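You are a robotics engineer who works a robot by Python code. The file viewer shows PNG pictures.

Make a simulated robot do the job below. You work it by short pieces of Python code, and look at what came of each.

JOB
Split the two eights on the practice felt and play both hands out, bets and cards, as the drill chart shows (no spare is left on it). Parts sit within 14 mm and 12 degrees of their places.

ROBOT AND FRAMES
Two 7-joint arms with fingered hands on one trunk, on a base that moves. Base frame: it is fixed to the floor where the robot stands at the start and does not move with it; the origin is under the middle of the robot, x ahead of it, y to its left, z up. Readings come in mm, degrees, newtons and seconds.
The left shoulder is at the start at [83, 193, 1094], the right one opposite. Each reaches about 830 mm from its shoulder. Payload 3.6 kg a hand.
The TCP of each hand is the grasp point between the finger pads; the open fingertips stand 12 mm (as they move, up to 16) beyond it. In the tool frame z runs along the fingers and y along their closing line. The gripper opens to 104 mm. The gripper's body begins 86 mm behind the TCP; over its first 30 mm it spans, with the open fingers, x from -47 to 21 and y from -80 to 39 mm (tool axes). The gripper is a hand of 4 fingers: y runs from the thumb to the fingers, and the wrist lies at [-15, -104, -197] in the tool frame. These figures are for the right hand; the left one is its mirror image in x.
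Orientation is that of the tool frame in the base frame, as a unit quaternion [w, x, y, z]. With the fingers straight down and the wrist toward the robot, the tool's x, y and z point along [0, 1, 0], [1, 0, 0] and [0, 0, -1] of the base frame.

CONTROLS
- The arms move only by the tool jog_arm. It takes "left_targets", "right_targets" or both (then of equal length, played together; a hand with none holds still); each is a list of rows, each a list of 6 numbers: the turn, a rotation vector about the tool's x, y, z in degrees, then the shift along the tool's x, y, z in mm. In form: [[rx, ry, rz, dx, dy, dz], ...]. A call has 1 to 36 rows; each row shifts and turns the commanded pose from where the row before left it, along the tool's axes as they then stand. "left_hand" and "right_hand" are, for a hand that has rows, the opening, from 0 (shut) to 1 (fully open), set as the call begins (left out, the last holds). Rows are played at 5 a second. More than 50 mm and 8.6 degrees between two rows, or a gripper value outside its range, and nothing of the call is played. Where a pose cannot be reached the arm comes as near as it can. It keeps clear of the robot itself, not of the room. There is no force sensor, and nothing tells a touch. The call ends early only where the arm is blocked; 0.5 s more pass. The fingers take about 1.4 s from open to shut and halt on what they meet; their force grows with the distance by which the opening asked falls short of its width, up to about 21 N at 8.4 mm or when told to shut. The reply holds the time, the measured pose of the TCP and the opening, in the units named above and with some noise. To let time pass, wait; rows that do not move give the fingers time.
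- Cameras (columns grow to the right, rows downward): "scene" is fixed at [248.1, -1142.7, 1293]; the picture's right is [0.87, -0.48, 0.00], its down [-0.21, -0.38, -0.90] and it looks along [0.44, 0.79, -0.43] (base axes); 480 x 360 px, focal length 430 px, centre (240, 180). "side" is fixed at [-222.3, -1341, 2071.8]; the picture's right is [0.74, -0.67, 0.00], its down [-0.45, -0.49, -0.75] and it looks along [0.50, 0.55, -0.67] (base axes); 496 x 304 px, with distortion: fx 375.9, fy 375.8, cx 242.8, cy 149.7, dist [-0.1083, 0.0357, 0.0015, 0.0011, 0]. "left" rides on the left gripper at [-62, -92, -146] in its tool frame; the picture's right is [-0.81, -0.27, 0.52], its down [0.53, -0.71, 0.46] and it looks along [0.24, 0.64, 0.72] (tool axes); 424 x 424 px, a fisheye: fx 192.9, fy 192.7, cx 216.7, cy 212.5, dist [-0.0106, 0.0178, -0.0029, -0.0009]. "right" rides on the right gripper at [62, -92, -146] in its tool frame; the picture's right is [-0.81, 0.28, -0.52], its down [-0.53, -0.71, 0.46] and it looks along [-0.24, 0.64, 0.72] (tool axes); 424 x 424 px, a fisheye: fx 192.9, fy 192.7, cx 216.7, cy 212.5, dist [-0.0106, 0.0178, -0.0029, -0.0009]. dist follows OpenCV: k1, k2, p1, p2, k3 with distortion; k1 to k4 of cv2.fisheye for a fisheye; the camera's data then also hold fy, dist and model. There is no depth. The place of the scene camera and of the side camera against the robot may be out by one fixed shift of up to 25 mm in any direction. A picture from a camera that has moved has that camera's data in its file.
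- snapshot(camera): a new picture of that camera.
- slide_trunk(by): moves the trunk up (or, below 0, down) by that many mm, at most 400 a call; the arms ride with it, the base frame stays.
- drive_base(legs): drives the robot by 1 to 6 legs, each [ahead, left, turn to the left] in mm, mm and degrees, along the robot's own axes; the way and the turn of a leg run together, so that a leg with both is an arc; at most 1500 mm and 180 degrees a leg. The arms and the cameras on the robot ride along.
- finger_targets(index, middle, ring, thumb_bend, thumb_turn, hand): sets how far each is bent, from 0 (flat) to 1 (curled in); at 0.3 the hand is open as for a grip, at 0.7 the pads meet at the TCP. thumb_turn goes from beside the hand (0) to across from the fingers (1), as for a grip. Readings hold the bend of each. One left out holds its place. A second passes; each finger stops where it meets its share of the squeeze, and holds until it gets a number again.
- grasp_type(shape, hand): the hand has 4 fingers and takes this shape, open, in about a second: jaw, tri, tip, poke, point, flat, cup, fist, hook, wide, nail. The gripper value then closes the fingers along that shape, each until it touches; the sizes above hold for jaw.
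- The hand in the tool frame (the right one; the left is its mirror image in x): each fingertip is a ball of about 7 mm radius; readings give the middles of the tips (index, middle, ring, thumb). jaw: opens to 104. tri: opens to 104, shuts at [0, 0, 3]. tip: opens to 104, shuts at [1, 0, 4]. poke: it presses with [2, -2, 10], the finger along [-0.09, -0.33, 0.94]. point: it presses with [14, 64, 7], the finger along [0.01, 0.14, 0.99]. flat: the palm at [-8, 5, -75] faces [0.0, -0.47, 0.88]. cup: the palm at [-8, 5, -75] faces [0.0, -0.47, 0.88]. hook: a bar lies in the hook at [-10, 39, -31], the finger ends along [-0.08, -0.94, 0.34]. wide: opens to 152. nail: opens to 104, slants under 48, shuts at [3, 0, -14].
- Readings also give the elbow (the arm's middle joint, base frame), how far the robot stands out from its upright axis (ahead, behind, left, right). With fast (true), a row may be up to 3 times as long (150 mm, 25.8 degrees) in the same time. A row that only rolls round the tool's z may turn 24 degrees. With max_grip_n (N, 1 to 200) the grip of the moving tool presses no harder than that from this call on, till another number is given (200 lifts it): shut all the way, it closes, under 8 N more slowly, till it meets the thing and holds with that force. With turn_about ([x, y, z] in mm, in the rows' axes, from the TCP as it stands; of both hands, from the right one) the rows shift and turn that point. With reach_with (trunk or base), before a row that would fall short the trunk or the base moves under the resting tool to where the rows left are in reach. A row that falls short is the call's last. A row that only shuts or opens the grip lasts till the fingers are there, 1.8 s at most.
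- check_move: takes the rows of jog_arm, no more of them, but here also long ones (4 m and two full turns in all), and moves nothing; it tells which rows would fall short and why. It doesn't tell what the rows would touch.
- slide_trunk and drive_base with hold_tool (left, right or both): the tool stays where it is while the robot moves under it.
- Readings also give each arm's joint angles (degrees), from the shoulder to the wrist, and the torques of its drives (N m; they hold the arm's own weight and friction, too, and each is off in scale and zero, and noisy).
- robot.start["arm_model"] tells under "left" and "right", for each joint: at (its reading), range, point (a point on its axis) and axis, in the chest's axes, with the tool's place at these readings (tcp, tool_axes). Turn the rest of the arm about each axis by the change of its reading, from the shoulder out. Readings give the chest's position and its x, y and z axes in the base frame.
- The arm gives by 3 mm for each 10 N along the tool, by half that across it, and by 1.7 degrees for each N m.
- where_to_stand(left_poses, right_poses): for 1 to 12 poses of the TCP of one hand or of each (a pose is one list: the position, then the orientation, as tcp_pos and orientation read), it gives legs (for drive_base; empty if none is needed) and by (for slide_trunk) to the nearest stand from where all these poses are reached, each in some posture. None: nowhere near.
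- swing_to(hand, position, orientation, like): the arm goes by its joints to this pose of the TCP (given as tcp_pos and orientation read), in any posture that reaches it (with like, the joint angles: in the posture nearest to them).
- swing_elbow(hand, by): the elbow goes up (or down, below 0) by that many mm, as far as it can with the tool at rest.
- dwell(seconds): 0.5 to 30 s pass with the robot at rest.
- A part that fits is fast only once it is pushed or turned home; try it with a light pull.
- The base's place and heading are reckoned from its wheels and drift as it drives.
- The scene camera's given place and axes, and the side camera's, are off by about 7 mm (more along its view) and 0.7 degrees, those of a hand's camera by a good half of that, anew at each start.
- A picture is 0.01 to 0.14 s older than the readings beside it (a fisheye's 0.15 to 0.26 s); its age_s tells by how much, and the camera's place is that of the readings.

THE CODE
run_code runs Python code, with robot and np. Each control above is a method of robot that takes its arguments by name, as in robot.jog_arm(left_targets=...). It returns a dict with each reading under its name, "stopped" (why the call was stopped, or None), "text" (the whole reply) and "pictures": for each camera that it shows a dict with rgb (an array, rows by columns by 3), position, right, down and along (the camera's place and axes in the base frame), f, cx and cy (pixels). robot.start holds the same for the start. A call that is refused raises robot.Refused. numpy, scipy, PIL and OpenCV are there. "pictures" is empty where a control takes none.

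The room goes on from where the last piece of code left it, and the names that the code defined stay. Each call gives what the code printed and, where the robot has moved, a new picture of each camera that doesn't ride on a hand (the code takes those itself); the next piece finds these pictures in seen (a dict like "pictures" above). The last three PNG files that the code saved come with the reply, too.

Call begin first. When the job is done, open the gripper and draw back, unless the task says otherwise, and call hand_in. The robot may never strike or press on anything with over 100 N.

Request:
begin()

```text
The code runs in /workdir/runs/start0.
time_s: 0.0
left_tcp_pos: [483.1, -40.6, 1136.8]
left_orientation: [0.0, 0.707, 0.707, 0.0]
left_opening: 103.8
left_shape: jaw
left_bend: [0.3, 0.3, 0.3, 0.3, 0.97]
left_fingertips: [[-5.9, 57.9, 3.1], [10.1, 59.0, 3.9], [28.8, 59.9, 0.0], [-0.1, -58.7, 2.0]]
left_joint angles: [141.6, 12.3, -65.3, 97.7, -106.3, 111.9, -101.7]
left_joint torques: [11.08, 1.45, 4.57, -1.98, -0.7, -0.13, 0.01]
left_elbow: [372.3, 237.0, 1205.9]
right_tcp_pos: [367.7, -389.1, 1111.2]
right_orientation: [0.0, 0.707, 0.707, 0.0]
right_opening: 103.7
right_shape: jaw
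right_bend: [0.3, 0.3, 0.3, 0.3, 0.97]
right_fingertips: [[6.4, 57.8, 2.1], [-11.2, 59.1, 4.5], [-27.9, 58.5, -0.5], [0.3, -59.0, 1.8]]
right_joint angles: [35.7, 85.4, 49.4, 119.8, 94.2, -104.9, 27.3]
right_joint torques: [4.75, 12.27, 4.39, -1.51, -0.28, 0.53, -0.01]
right_elbow: [100.5, -506.8, 1092.3]
trunk travel left (down, up): [-325.0, 211.0]
robot x, y, heading: [-1.2, 0.5, 0.2]
stands out: [559.0, 279.0, 298.0, 570.0]
chest position: [66.5, -0.7, 1104.9]
chest axes: [[0.8388, 0.0, -0.5444], [0.0, 1.0, 0.0], [0.5444, 0.0, 0.8388]]
at 0 s; pictures: scene, side
```

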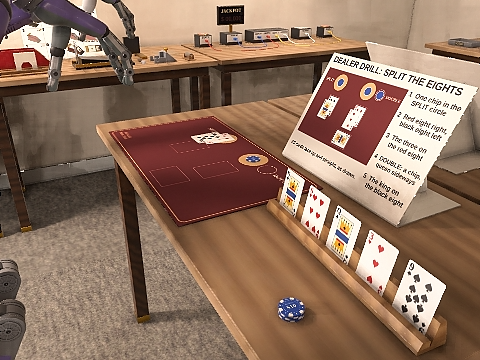

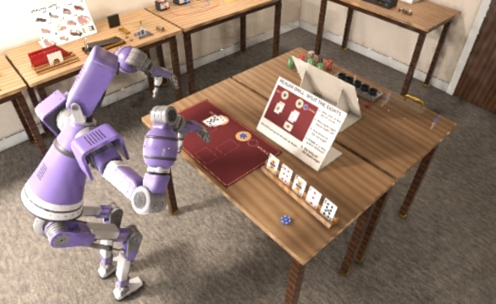

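```python
import numpy as np, cv2
from PIL import Image
print(robot.start.keys())
print(robot.start['arm_model'])
def save(p,name,scale=2,crop=None):
    im=p['rgb'] if isinstance(p,dict) else p
    if crop: im=im[crop[1]:crop[3],crop[0]:crop[2]]
    im=cv2.resize(im,None,fx=scale,fy=scale,interpolation=cv2.INTER_CUBIC)
    Image.fromarray(im).save(name)
def snap(c):
    r=robot.snapshot(camera=c)
    return r['pictures'][c]
S=snap('scene');L=snap('left');R=snap('right')
print({k:v for k,v in S.items() if k!='rgb'})
print({k:v for k,v in L.items() if k!='rgb'})
save(S,'s.png',3); save(L,'l.png',2); save(R,'r.png',2)
```

```text
dict_keys(['stopped', 'text', 'time_s', 'left_tcp_pos', 'left_orientation', 'left_opening', 'left_shape', 'left_bend', 'left_fingertips', 'left_joint angles', 'left_joint torques', 'left_elbow', 'right_tcp_pos', 'right_orientation', 'right_opening', 'right_shape', 'right_bend', 'right_fingertips', 'right_joint angles', 'right_joint torques', 'right_elbow', 'trunk travel left (down, up)', 'robot x, y, heading', 'stands out', 'chest position', 'chest axes', 'pictures', 'arm_model'])
{'left': {'at': [141.63, 12.29, -65.35, 97.67, -106.3, 111.91, -101.7], 'range': [[-66.0, 170.0], [-23.0, 147.0], [-147.0, 147.0], [2.0, 144.0], [-164.0, 164.0], [-115.0, 115.0], [-172.0, 172.0]], 'point': [[20.0, 124.6, 0.0], [20.0, 192.6, 0.0], [76.8, 212.5, 71.7], [203.2, 233.1, 251.0], [193.5, 152.1, 302.8], [137.5, -25.8, 362.5], [189.2, -25.8, 343.6]], 'axis': [[0.0, -1.0, 0.0], [-0.784, 0.0, 0.6207], [-0.6065, -0.2129, -0.7661], [0.7677, -0.4075, -0.4945], [0.286, 0.9085, -0.3046], [0.3349, 0.2031, 0.9201], [-0.9397, -0.0001, 0.3421]], 'slides': [False, False, False, False, False, False, False], 'tcp': [332.6, -40.8, 253.9], 'tool_axes': [[-0.0002, 1.0, -0.0002],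 [0.8387, 0.0003, 0.5446], [0.5446, 0.0, -0.8387]]}, 'right': {'at': [35.69, 85.39, 49.38, 119.84, 94.21, -104.9, 27.28], 'range': [[-66.0, 170.0], [-23.0, 147.0], [-147.0, 147.0], [2.0, 144.0], [-164.0, 164.0], [-115.0, 115.0], [-172.0, 172.0]], 'point': [[20.0, -124.6, 0.0], [20.0, -192.6, 0.0], [24.4, -285.9, -6.1], [37.2, -505.4, 8.6], [44.5, -490.7, 103.9], [54.7, -403.9, 279.2], [106.4, -403.9, 260.3]], 'axis': [[0.0, -1.0, 0.0], [-0.8122, 0.0, -0.5834], [0.0469, -0.9968, -0.0653], [-0.9951, -0.0523, 0.0842], [0.0524, 0.443, 0.895], [0.1569, -0.8887, 0.4307], [0.9396, 0.0, -0.3424]], 'slides': [False, False, False, False, False, False, False], 'tcp': [249.7, -388.9, 170.5], 'tool_axes': [[0.0, 1.0, 0.0], [0.8389, 0.0, 0.5443], [0.5443, 0.0, -0.8389]]}}
{'position': array([  248.1, -1142.7,  1293. ]), 'right': array([ 0.8745, -0.485 ,  0.    ]), 'down': array([-0.2084, -0.3758, -0.903 ]), 'along': array([ 0.4379,  0.7896, -0.4297]), 'f': 430.1, 'cx': 240.0, 'cy': 180.0, 'age_s': 0.11}
{'position': array([ 390.7, -103.9, 1283.5]), 'right': array([-0.2734, -0.8112, -0.5168]), 'down': array([-0.7141,  0.5312, -0.456 ]), 'along': array([ 0.6445,  0.2444, -0.7245]), 'f': 192.9, 'cx': 216.7, 'cy': 212.5, 'fy': 192.7, 'dist': array([-0.0106,  0.0178, -0.0029, -0.0009]), 'model': 'fisheye', 'age_s': 0.211}
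at 0 s; pictures: s.png, l.png, r.png
```

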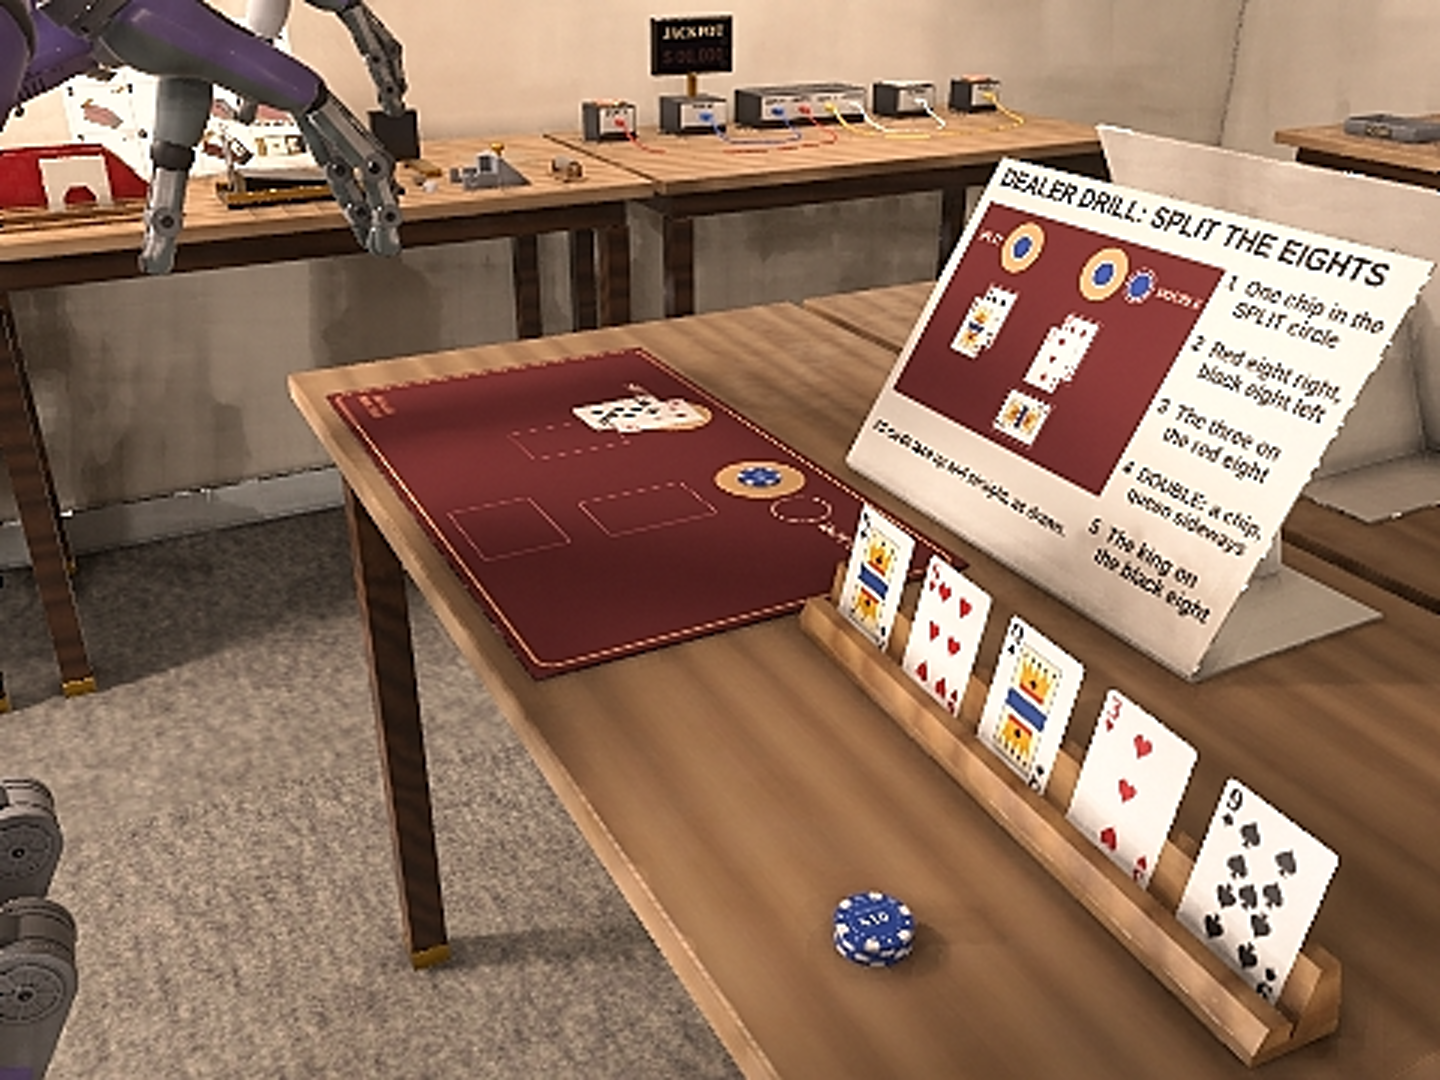

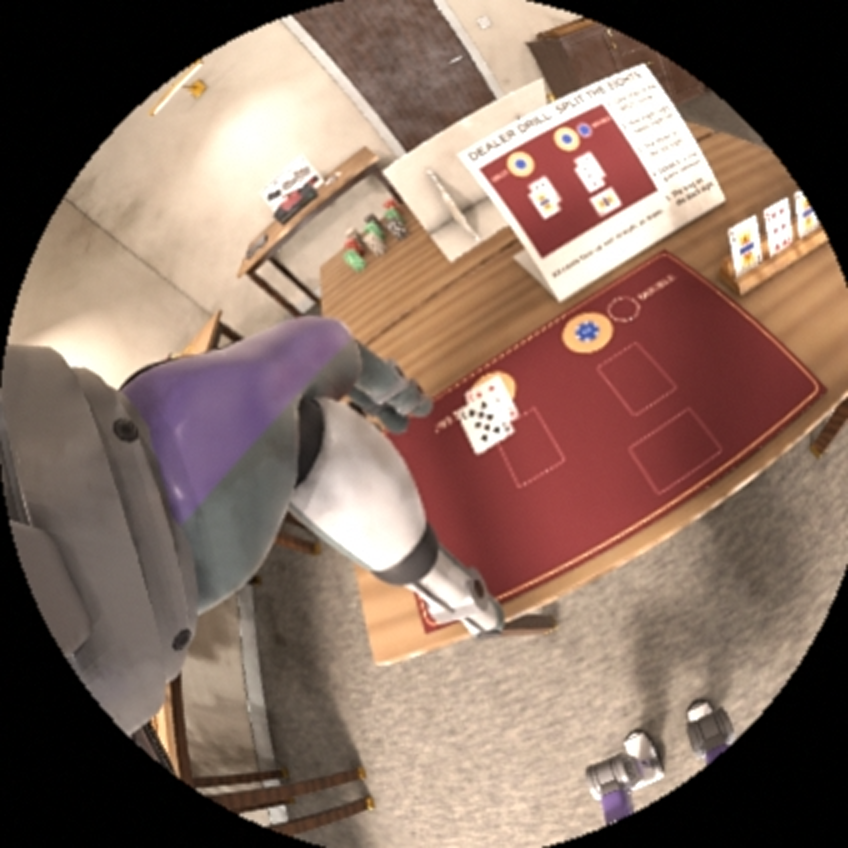

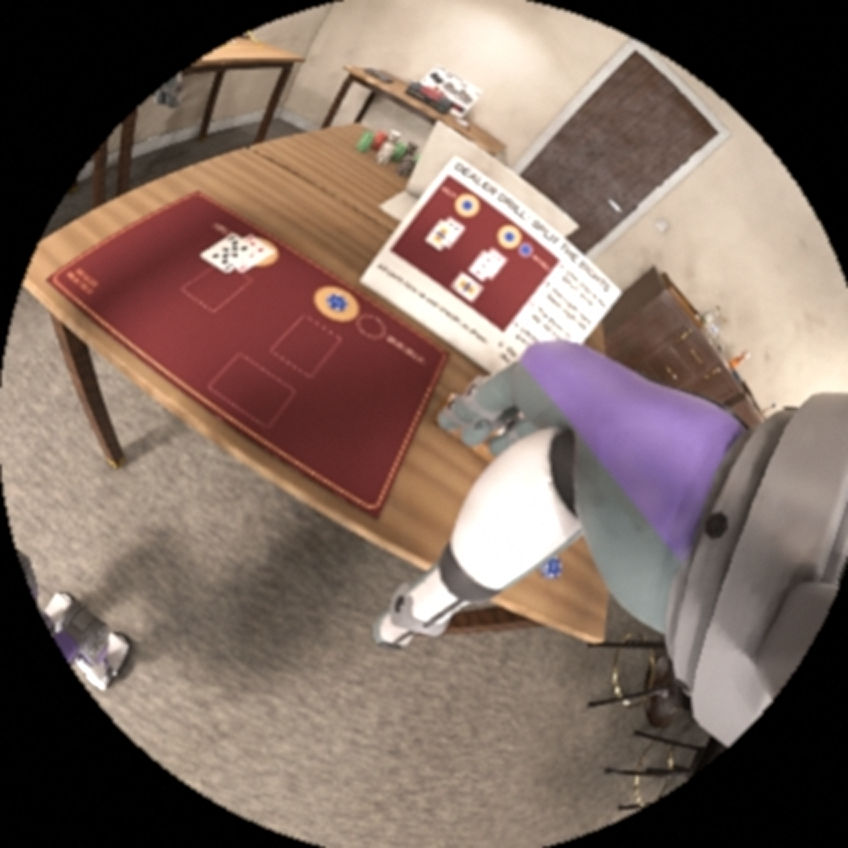

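```python
from scipy.spatial.transform import Rotation as Rot
def camR(p): return np.array([p['right'],p['down'],p['along']]).T  # cam->base
def Kof(p): return np.array([[p['f'],0,p['cx']],[0,p.get('fy',p['f']),p['cy']],[0,0,1.]])
def ray(p,uv):
    uv=np.array(uv,float).reshape(-1,1,2)
    if p.get('model')=='fisheye':
        x=(uv[:,0,0]-p['cx'])/p['f']; y=(uv[:,0,1]-p['cy'])/p['fy']
        td=np.hypot(x,y); t=td.copy(); k=p['dist']
        for _ in range(20): t=td/(1+k[0]*t**2+k[1]*t**4+k[2]*t**6+k[3]*t**8)
        d=np.c_[np.sin(t)*x/np.maximum(td,1e-9),np.sin(t)*y/np.maximum(td,1e-9),np.cos(t)]
    else:
        n=cv2.undistortPoints(uv,Kof(p),np.array(p['dist']) if 'dist' in p else None).reshape(-1,2)
        d=np.c_[n,np.ones(len(n))]
    d=d@camR(p).T
    return d/np.linalg.norm(d,axis=1,keepdims=True)
def proj(p,X):
    X=np.array(X,float).reshape(-1,3)
    c=(X-p['position'])@camR(p)
    if p.get('model')=='fisheye':
        r=np.hypot(c[:,0],c[:,1]); t=np.arctan2(r,c[:,2]); k=p['dist']
        td=t*(1+k[0]*t**2+k[1]*t**4+k[2]*t**6+k[3]*t**8)
        return np.c_[p['cx']+p['f']*td*c[:,0]/np.maximum(r,1e-9),p['cy']+p['fy']*td*c[:,1]/np.maximum(r,1e-9)]
    x=c[:,0]/c[:,2];y=c[:,1]/c[:,2]
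    if 'dist' in p:
        k1,k2,p1,p2,k3=p['dist'];r2=x*x+y*y;f=1+k1*r2+k2*r2**2+k3*r2**3
        x,y=x*f+2*p1*x*y+p2*(r2+2*x*x),y*f+p1*(r2+2*y*y)+2*p2*x*y
    return np.c_[p['cx']+p['f']*x,p['cy']+p.get('fy',p['f'])*y]
def onz(p,uv,z):
    d=ray(p,uv); t=(z-p['position'][2])/d[:,2]
    return p['position']+d*t[:,None]
def tri(*obs):
    A=np.zeros((3,3));b=np.zeros(3);ds=[]
    for p,uv in obs:
        d=ray(p,uv)[0];M=np.eye(3)-np.outer(d,d);A+=M;b+=M@p['position'];ds.append((M,p['position']))
    X=np.linalg.solve(A,b)
    return X.round(1),[round(float(np.linalg.norm(M@(X-o))),1) for M,o in ds]
def U(uv,s): return (np.array(uv,float)+0.5)/s-0.5
print('bet chip',tri((S,U((759,476),3)),(L,U((587,331),2)),(R,U((337,302),2))))
print('dbl',tri((S,U((801,510),3)),(L,U((623,308),2)),(R,U((371,326),2))))
print('felt near right',tri((S,U((537,680),3)),(L,U((825,390),2)),(R,U((379,515),2))))
print('felt near left',tri((S,U((326,396),3)),(L,U((426,632),2)),(R,U((47,279),2))))
print('felt far right',tri((S,U((968,565),3)),(L,U((667,250),2)),(R,U((449,353),2))))
print('stack',tri((S,U((874,920),3)),(R,U((553,567),2))))
print('black8',tri((S,U((615,413),3)),(L,U((485,425),2)),(R,U((226,253),2))))
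save(S,'a.png',8,(170,110,290,190)); save(S,'b.png',6,(275,45,480,230)); save(L,'c.png',8,(200,160,300,260))
```

```text
bet chip (array([ 777.7, -235.6,  841.9]), [17.1, 2.8, 14.4])
dbl (array([ 778.2, -306.7,  838.1]), [15.3, 1.4, 14.0])
felt near right (array([ 486.2, -444.5,  838.9]), [10.9, 2.8, 8.4])
felt near left (array([489.7, 143.6, 853.8]), [15.1, 4.7, 16.3])
felt far right (array([ 837.4, -453.6,  836.4]), [15.4, 4.5, 12.3])
stack (array([ 544.9, -746.5,  844.5]), [10.9, 10.9])
black8 (array([731.8, -29.3, 843.6]), [18.0, 2.7, 15.5])
at 0 s; pictures: a.png, b.png, c.png
```

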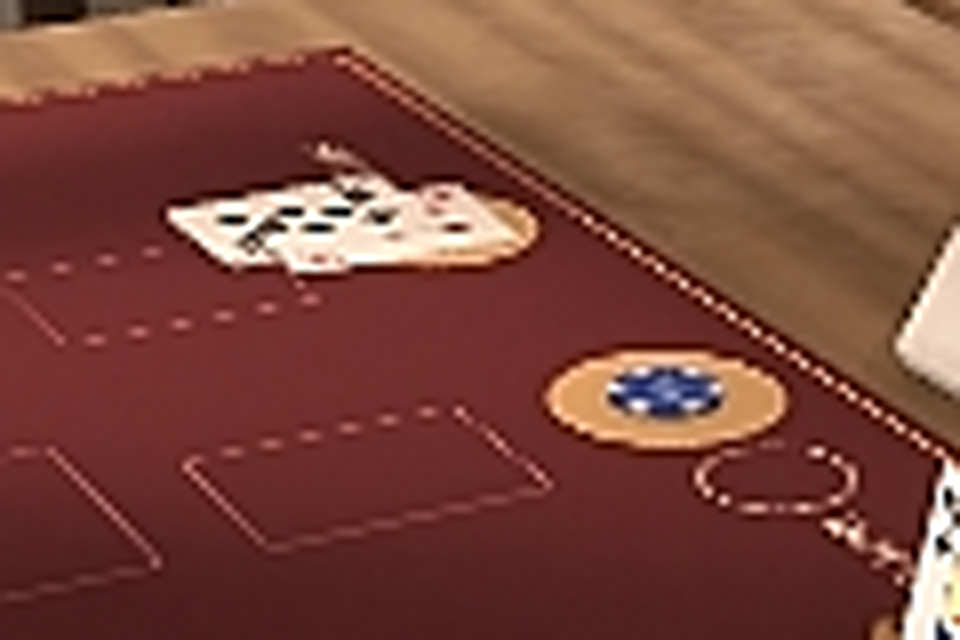

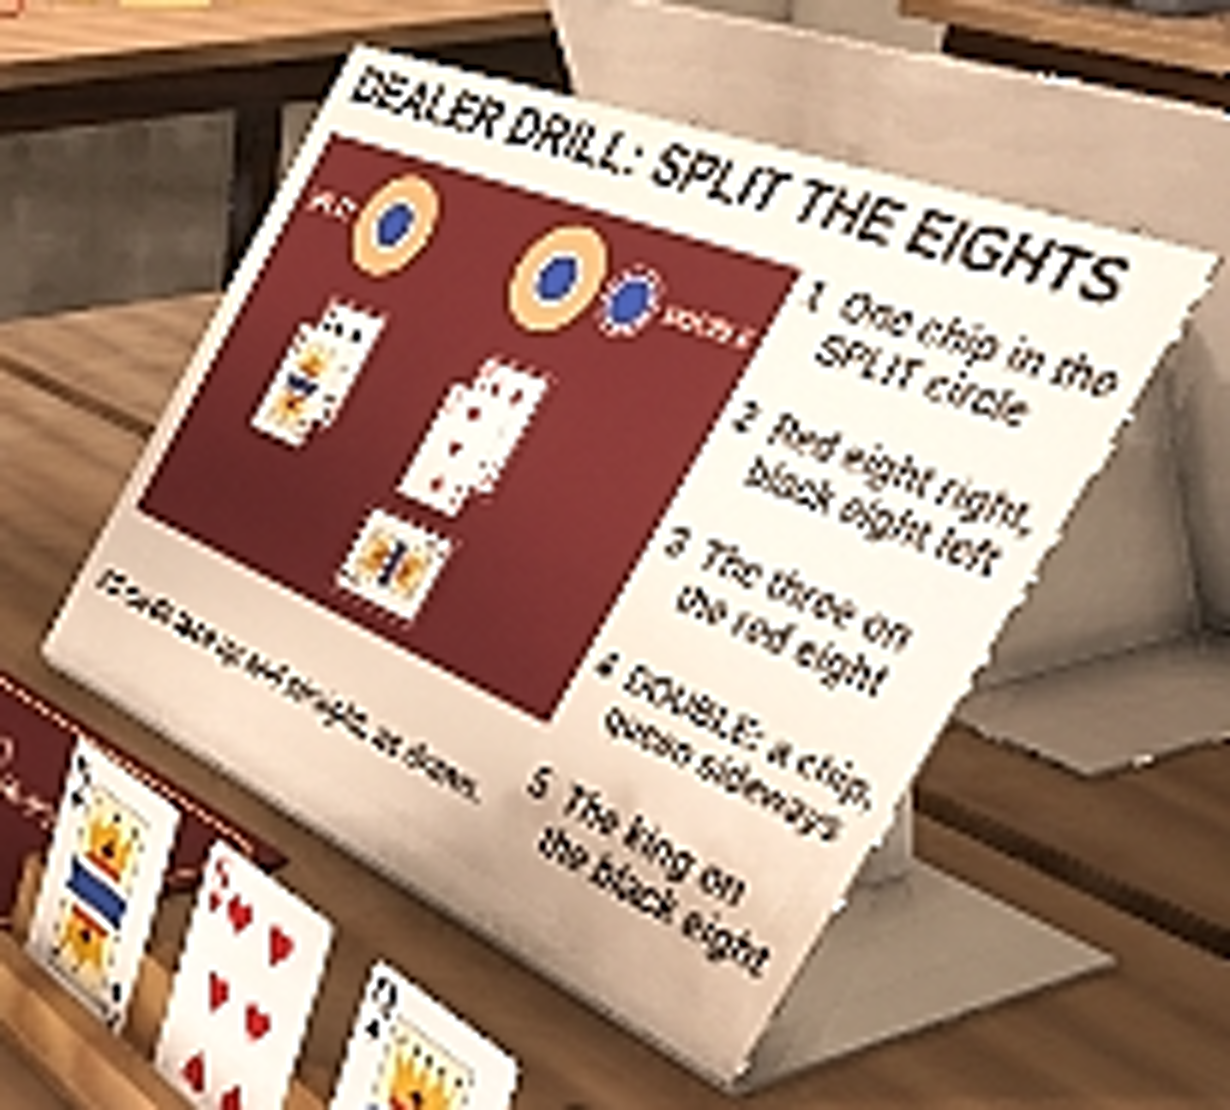

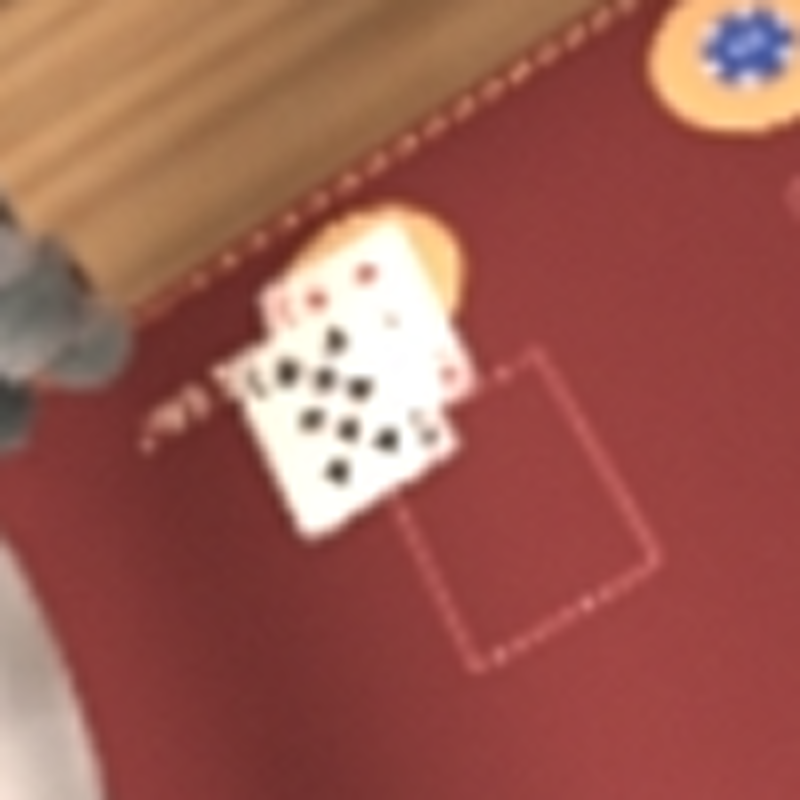

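```python
import time
def q2R(q): return Rot.from_quat([q[1],q[2],q[3],q[0]]).as_matrix()
def R2q(R):
    x,y,z,w=Rot.from_matrix(R).as_quat(); return [float(w),float(x),float(y),float(z)]
R0=np.array([[0,1,0],[1,0,0],[0,0,-1.]]).T
def Rz(a): return Rot.from_euler('z',a,degrees=True).as_matrix()
def Ry(a): return Rot.from_euler('y',a,degrees=True).as_matrix()
def Rx(a): return Rot.from_euler('x',a,degrees=True).as_matrix()
last=dict(robot.start)
def upd(r):
    global last
    last=r
    if r.get('stopped'): print('STOPPED:',r['stopped'])
    return r
def pose(h): return np.array(last[h+'_tcp_pos'],float),q2R(last[h+'_orientation'])
def rows_to(p0,Ra,p1,Rb,step=40,astep=7.5,nmin=1):
    rv=Rot.from_matrix(Ra.T@Rb).as_rotvec(degrees=True)
    n=int(max(nmin,np.ceil(np.linalg.norm(p1-p0)/step),np.ceil(np.linalg.norm(rv)/astep)))
    rows=[];Rc=Ra.copy();dR=Rot.from_rotvec(rv/n,degrees=True).as_matrix()
    for i in range(n):
        d=Rc.T@((p1-p0)/n)
        rows.append([float(v) for v in list(rv/n)+list(d)]);Rc=Rc@dR
    return rows
def status(h):
    p,Rm=pose(h)
    print(h,'t',last['time_s'],'tcp',p,'z',Rm[:,2].round(3),'y',Rm[:,1].round(3),'open',last[h+'_opening'],'q',last[h+'_joint angles'],'elb',last[h+'_elbow'])
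r=robot.check_move(right_targets=rows_to(*pose('right'),np.array([540,-620,1000.]),R0,step=400))
print(r['text'])
r=robot.check_move(left_targets=rows_to(*pose('left'),np.array([640,60,950.]),R0,step=400))
print(r['text'])
for P in ([778,-35,850],[778,-306,850],[545,-746,850],[680,-700,930]):
    print(P,robot.where_to_stand(right_poses=[P+R2q(R0)])['text'])
print(robot.where_to_stand(left_poses=[[750,-30,850]+R2q(R0),[650,-250,850]+R2q(R0)])['text'])
D=snap('side'); save(D,'d.png',3)
```

```text
every row is in reach
right fingertips at the last pose, as now bent (base frame): [[599.0, -614.0, 998.0], [600.0, -631.0, 997.0], [600.0, -648.0, 1001.0], [482.0, -620.0, 999.0]]
every row is in reach
left fingertips at the last pose, as now bent (base frame): [[698.0, 54.0, 947.0], [699.0, 71.0, 946.0], [700.0, 88.0, 950.0], [581.0, 60.0, 948.0]]
[778, -35, 850] legs: [[150.0, 0.0, 0.0]]
by: 0.0
[778, -306, 850] legs: [[150.0, 0.0, 0.0]]
by: 0.0
[545, -746, 850] legs: [[150.0, -150.0, 0.0]]
by: 0.0
[680, -700, 930] legs: [[150.0, -225.0, 0.0]]
by: 0.0
legs: [[150.0, -75.0, 0.0]]
by: 0.0
at 0 s; pictures: scene, side, d.png
```

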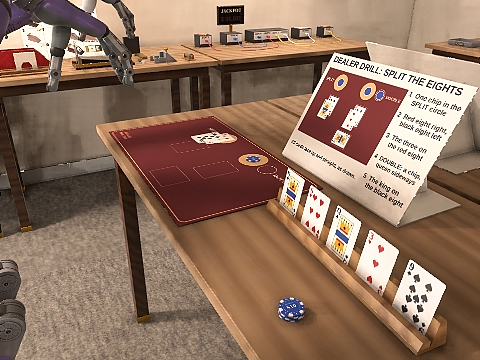

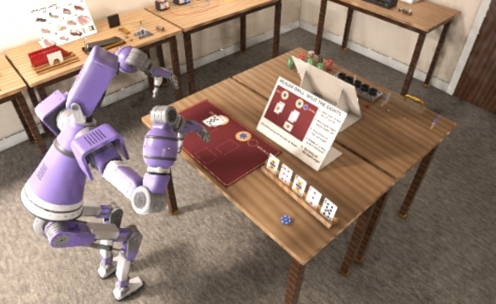

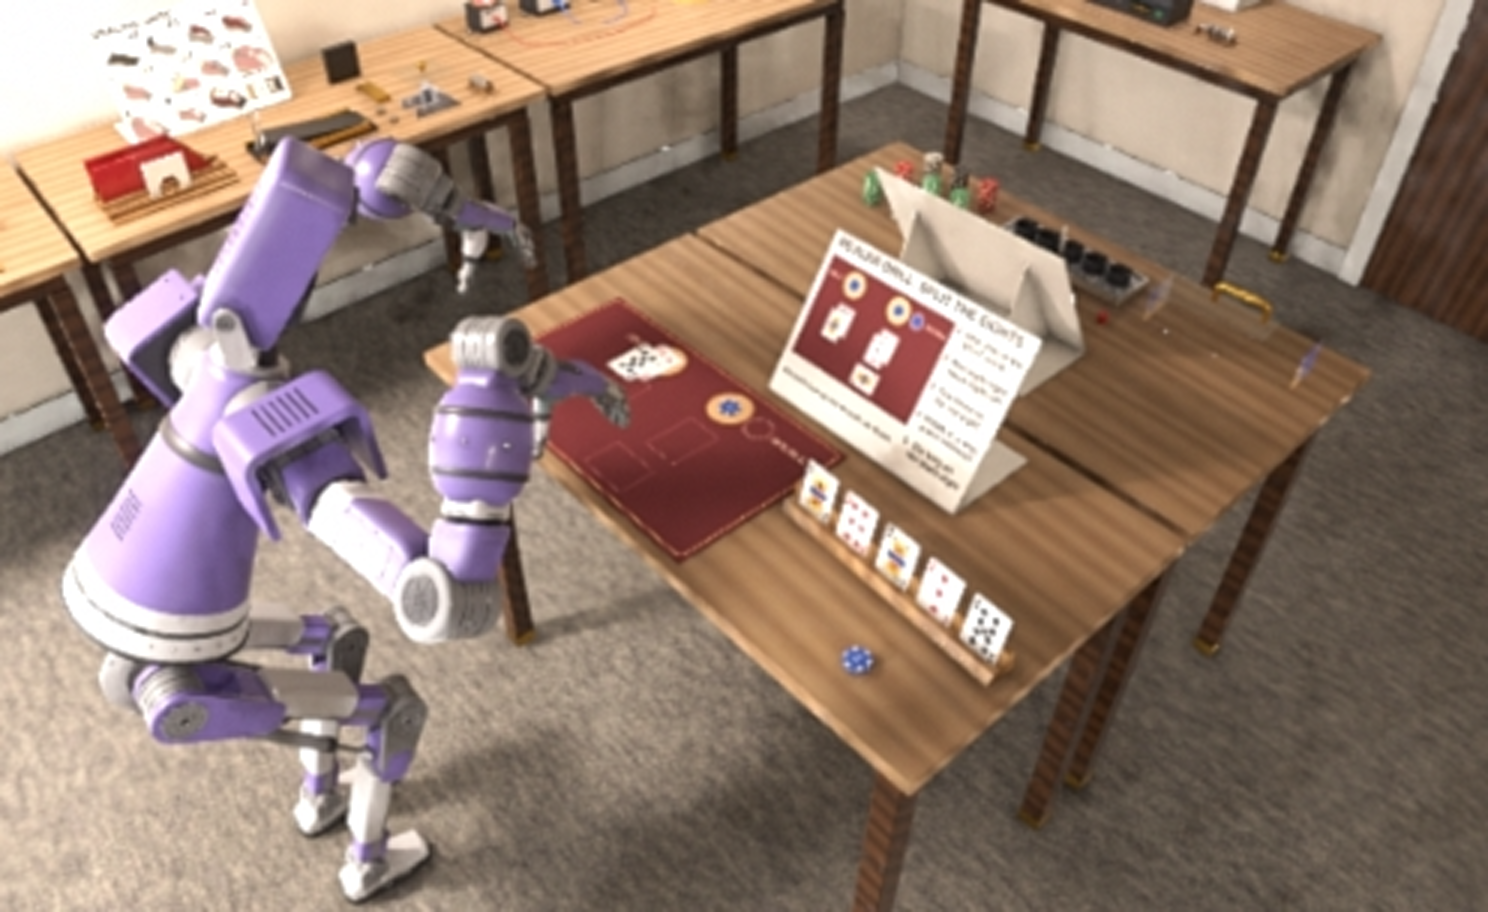

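```python
r=upd(robot.drive_base(legs=[[200,-130,0]]))
print(r['text'])
```

```text
time_s: 2.1
left_tcp_pos: [684.3, -171.9, 1136.0]
left_orientation: [0.0, 0.708, 0.707, 0.0]
left_opening: 103.8
left_shape: jaw
left_bend: [0.3, 0.3, 0.3, 0.3, 0.97]
left_fingertips: [[-5.9, 57.9, 3.1], [10.1, 59.0, 3.9], [28.8, 59.9, 0.0], [-0.1, -58.7, 2.0]]
left_joint angles: [141.6, 12.3, -65.4, 97.7, -106.3, 111.9, -101.7]
left_joint torques: [10.92, 1.51, 4.53, -2.36, -0.71, -0.14, 0.01]
left_elbow: [573.8, 102.9, 1206.3]
right_tcp_pos: [566.9, -520.9, 1111.7]
right_orientation: [0.0, 0.708, 0.706, 0.0]
right_opening: 103.7
right_shape: jaw
right_bend: [0.3, 0.3, 0.3, 0.3, 0.97]
right_fingertips: [[6.4, 57.8, 2.1], [-11.2, 59.1, 4.5], [-27.9, 58.5, -0.5], [0.3, -59.0, 1.8]]
right_joint angles: [35.7, 85.4, 49.4, 119.8, 94.2, -104.9, 27.3]
right_joint torques: [4.53, 12.41, 4.59, -1.5, -0.24, 0.54, 0.0]
right_elbow: [299.7, -637.5, 1088.0]
trunk travel left (down, up): [-325.0, 211.0]
robot x, y, heading: [199.9, -131.3, 0.0]
stands out: [560.0, 279.0, 297.0, 570.0]
chest position: [267.0, -130.7, 1104.2]
chest axes: [[0.8385, -0.0015, -0.5448], [0.002, 1.0, 0.0003], [0.5448, -0.0013, 0.8385]]
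at 2 s; pictures: scene, side
```

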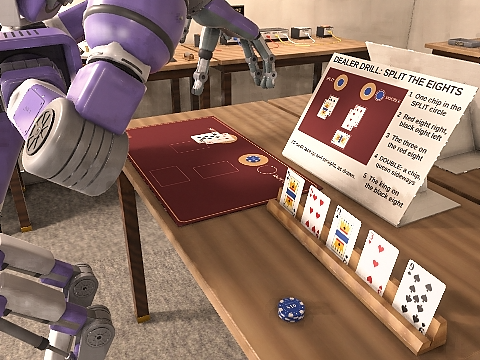

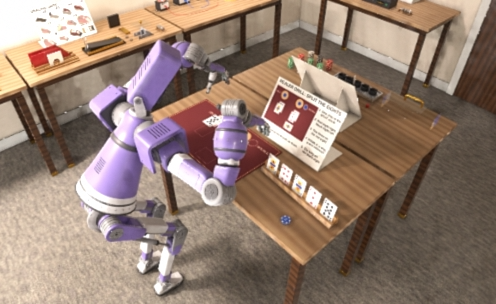

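```python
cmd={}
def go(h,p=None,R=None,step=40,astep=7.5,hand=None,nmin=1,tail=0,frm='cmd',quiet=False,**kw):
    pm,Rm=pose(h)
    p0,Ra=cmd.get(h,(pm,Rm)) if frm=='cmd' else (pm,Rm)
    p=p0 if p is None else np.array(p,float); R=Ra if R is None else R
    rows=rows_to(p0,Ra,p,R,step,astep,nmin)+[[0.]*6]*tail
    while rows:
        a={h+'_targets':rows[:36]}; rows=rows[36:]
        if hand is not None: a[h+'_hand']=hand
        r=upd(robot.jog_arm(**a,**kw))
        if r.get('stopped'): break
    pm,Rm=pose(h)
    if r.get('stopped'): cmd.pop(h,None)
    else: cmd[h]=(p.copy(),R.copy())
    if not quiet: print(h,'at',pm,'err',(pm-p).round(1),Rot.from_matrix(Rm@R.T).as_rotvec(degrees=True).round(2),'open',last[h+'_opening'],'q',last[h+'_joint angles'],'elb',last[h+'_elbow'])
    return r
def chk(h,p,R):
    r=robot.check_move(**{h+'_targets':rows_to(*pose(h),np.array(p,float),R,step=400,astep=60)}); print(r['text'])
def plane(p,o,eu,ev,w,hh,s=2,interp=cv2.INTER_CUBIC):
    u,v=np.meshgrid(np.arange(int(w*s))/s,np.arange(int(hh*s))/s)
    X=np.array(o,float)+u[...,None]*np.array(eu)+v[...,None]*np.array(ev)
    m=proj(p,X.reshape(-1,3)).reshape(u.shape+(2,)).astype(np.float32)
    return cv2.remap(p['rgb'],m[...,0],m[...,1],interp)
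def top(p,x0,x1,y0,y1,z,s=2,grid=50):
    im=plane(p,[x1,y1,z],[0,-1,0],[-1,0,0],y1-y0,x1-x0,s).copy()
    if grid:
        for x in range(int(np.ceil(x0/grid))*grid,int(x1)+1,grid):
            v=int(round((x1-x)*s)); cv2.putText(im,str(x),(0,v-2),0,0.4,(0,255,255),1)
            for y in range(int(np.ceil(y0/grid))*grid,int(y1)+1,grid):
                u=int(round((y1-y)*s)); cv2.drawMarker(im,(u,v),(0,255,255),cv2.MARKER_CROSS,7,1)
        for y in range(int(np.ceil(y0/grid))*grid,int(y1)+1,grid):
            u=int(round((y1-y)*s)); cv2.putText(im,str(y),(u+2,10),0,0.4,(0,255,255),1)
    return im
def out(im,n): Image.fromarray(im).save(n)
L1=snap('left');R1=snap('right')
save(L1,'l.png',2);save(R1,'r.png',2)
out(top(L1,450,900,-500,200,838,2),'t.png')
```

```text
at 2 s; pictures: l.png, r.png, t.png
```

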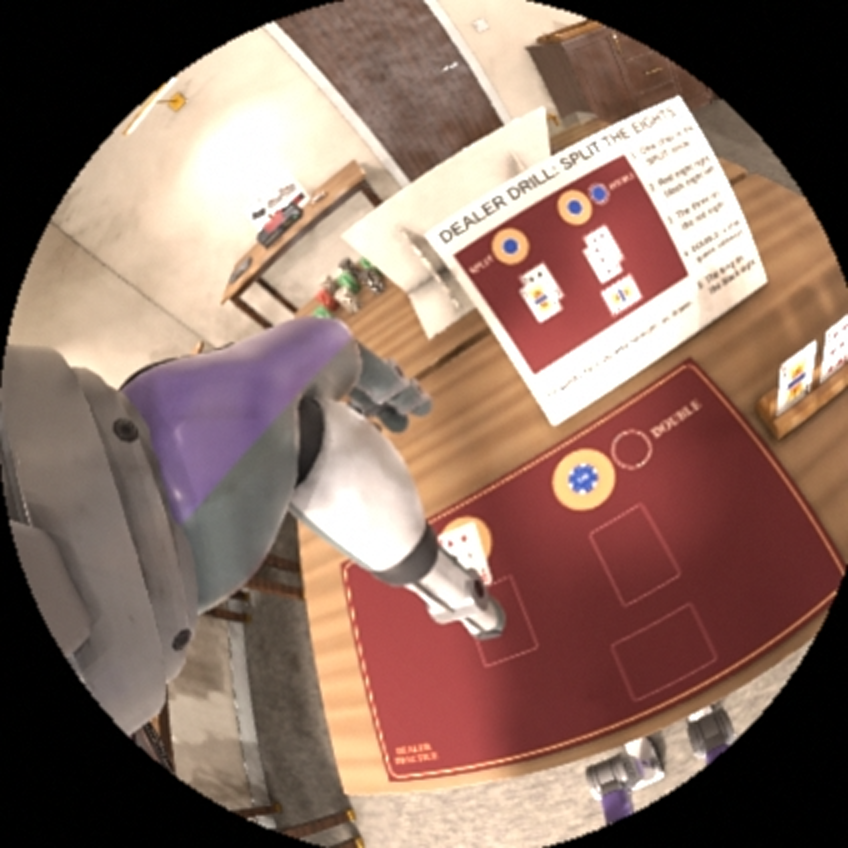

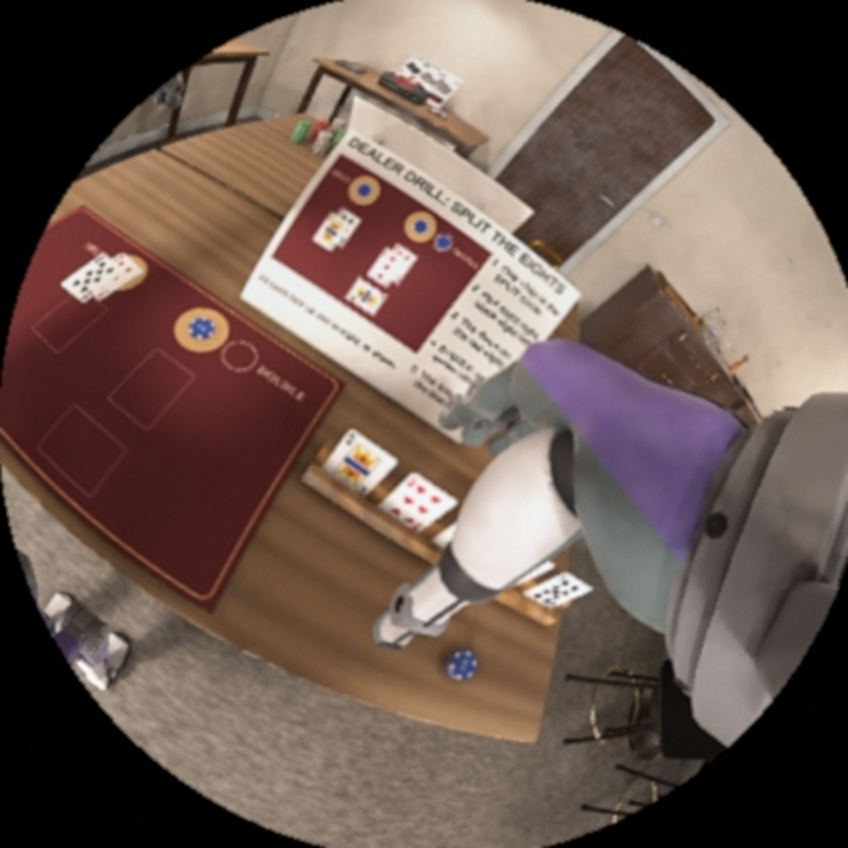

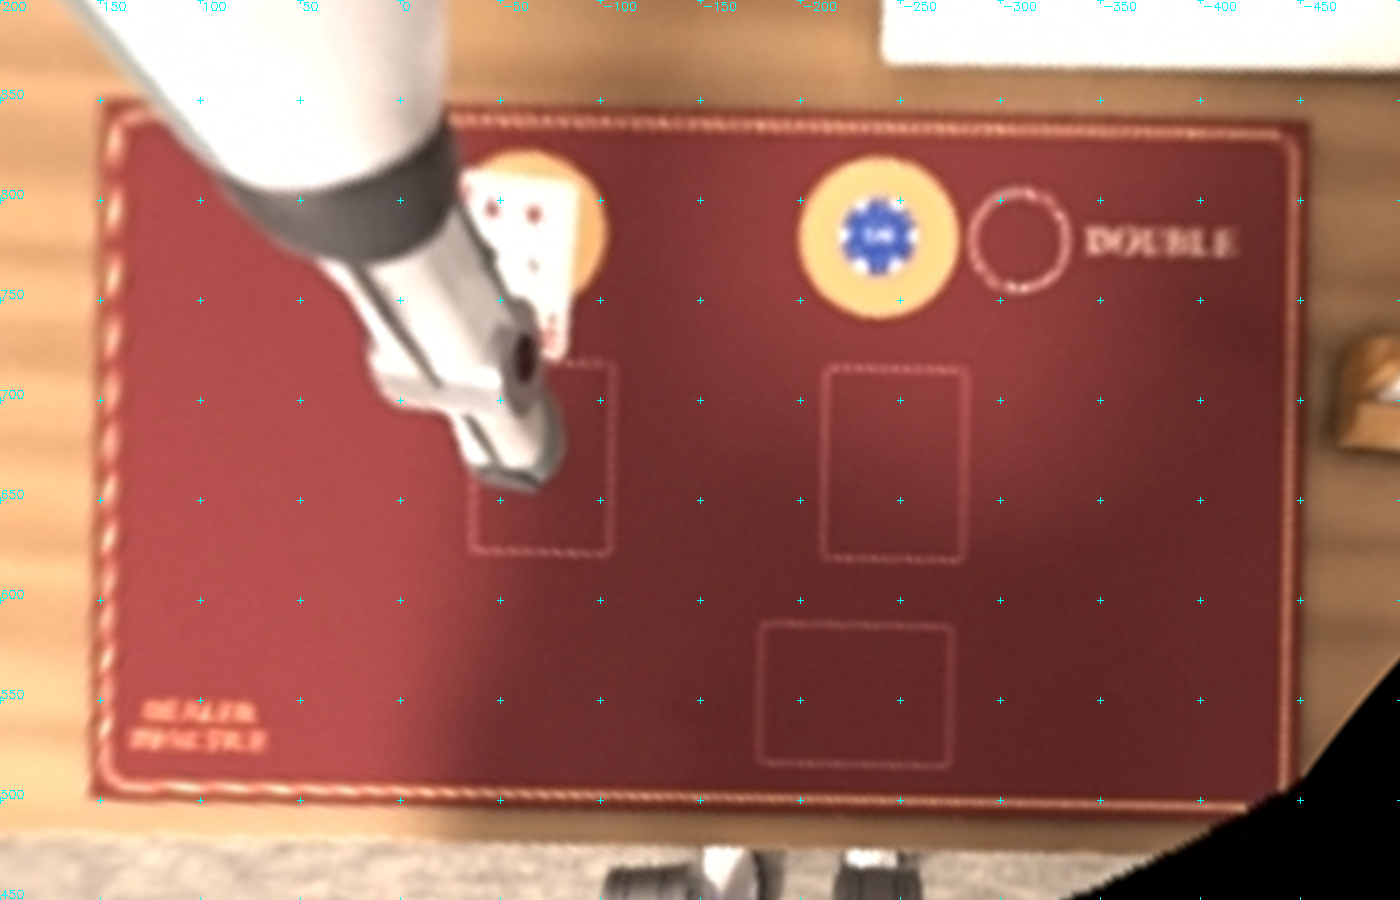

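```python
for n,o in dict(
 chartBL=[(L,(561,301)),(R,(360,279)),(L1,(554,424)),(R1,(241,297))],
 chartTL=[(L,(461,153)),(R,(455,156)),(L1,(425,234)),(R1,(349,131))],
 chartTR=[(L,(644,64)),(R,(621,290)),(L1,(680,96)),(R1,(581,294))],
 chartBR=[(L,(724,203)),(L1,(768,284))],
 bet=[(L,(587,331)),(R,(337,302)),(L1,(583,479)),(R1,(201,328))],
 dbl=[(L,(623,308)),(R,(371,326)),(L1,(631,448)),(R1,(239,356))],
 stack=[(R,(553,567)),(R1,(461,664))],
 kingTL=[(L,(728,228)),(L1,(781,360)),(R1,(353,429))],
 kingTR=[(L,(757,214)),(L1,(816,340)),(R1,(397,462))],
 ).items():
    print(n,tri(*[(p,U(uv,2)) for p,uv in o]))
```

```text
chartBL (array([ 873.2, -240.8,  824.5]), [4.5, 7.4, 6.7, 5.2])
chartTL (array([1016. , -243.6, 1085.7]), [6.8, 7.6, 7.4, 7.8])
chartTR (array([1005.8, -653.5, 1090.3]), [4.2, 4.0, 4.0, 5.9])
chartBR (array([ 861.7, -653.1,  831.9]), [2.9, 2.9])
bet (array([ 782.4, -236.7,  824.7]), [5.4, 5.8, 4.4, 4.2])
dbl (array([ 781.9, -309.3,  823.2]), [6.0, 6.3, 5.5, 5.3])
stack (array([ 543.4, -755.7,  826.9]), [1.8, 1.8])
kingTL (array([ 718.1, -491. ,  921.4]), [2.1, 5.0, 6.9])
kingTR (array([ 708.3, -548.9,  924.1]), [2.7, 3.9, 5.3])
at 2 s; pictures: none, as the robot has not moved
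```

```python
views=[]
def view(h):
    r=robot.snapshot(camera=h); p=dict(r['pictures'][h]); p['hand']=h
    p['tcp'],p['Rt']=pose(h); p['cmd']=cmd.get(h)
    views.append(p); return p
view('left');view('right')
go('left',[700,40,980],R0,tail=2); v=view('left'); save(v,'l.png',2)
go('right',[720,-380,1010],R0,tail=2); v=view('right'); save(v,'r.png',2)
print(robot.snapshot(camera='left').keys())
```

```text
left at [698.9  39.8 979.6] err [-1.1 -0.2 -0.4] [ 0.08  0.08 -0.24] open 103.8 q [129.3, 58.0, -79.8, 126.7, -112.5, 86.6, -112.1] elb [470.3, 311.5, 1120.5]
right at [ 719.5 -380.  1011.6] err [-0.5  0.   1.6] [ 0.    0.16 -0.16] open 103.8 q [3.9, 123.1, 37.9, 118.0, 86.8, -56.2, 56.1] elb [392.0, -574.9, 1241.7]
dict_keys(['stopped', 'text', 'taken', 'pictures'])
at 6 s; pictures: scene, side, l.png, r.png
```

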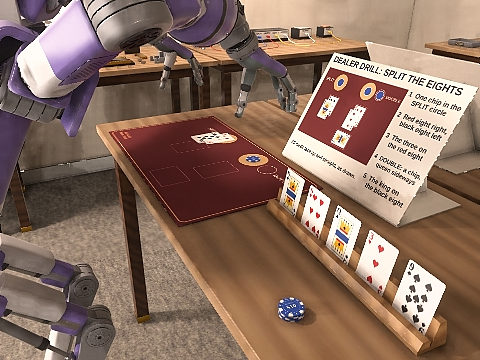

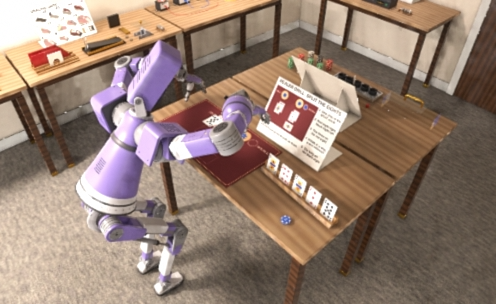

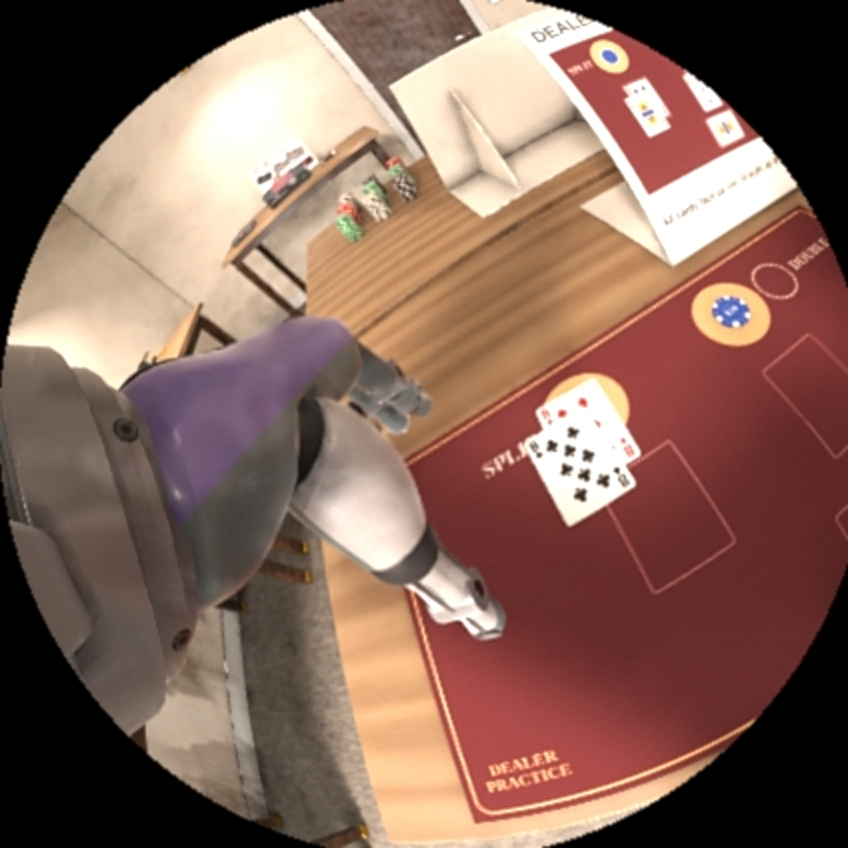

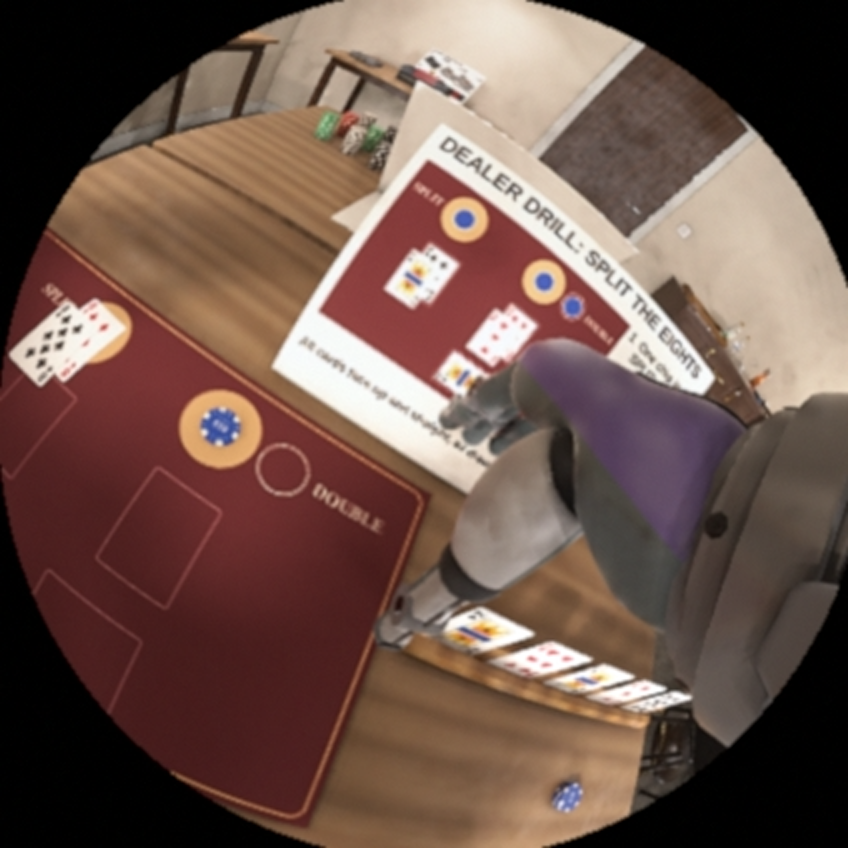

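```python
go('right',[790,-470,1010],R0,tail=2); v=view('right'); vchart=v
o=np.array([1016,-243.6,1085.7]);eu=np.array([1005.8,-653.5,1090.3])-o;ev=np.array([873.2,-240.8,826])-o
print(np.linalg.norm(eu),np.linalg.norm(ev)); eu/=np.linalg.norm(eu);ev/=np.linalg.norm(ev)
out(plane(v,o-20*eu-20*ev,eu,ev,460,340,3),'c.png')
out(plane(views[3],o-20*eu-20*ev,eu,ev,460,340,3),'c2.png')
out(top(views[2],600,860,-300,60,830,4),'t.png')
```

```text
right at [ 790.7 -470.3 1013.2] err [ 0.7 -0.3  3.2] [ 0.    0.   -0.16] open 103.8 q [-4.5, 122.7, 38.6, 94.5, 97.0, -51.4, 30.9] elb [414.8, -576.6, 1225.7]
410.05269173607434 296.3844968955023
at 7 s; pictures: scene, side, c.png, c2.png, t.png
```

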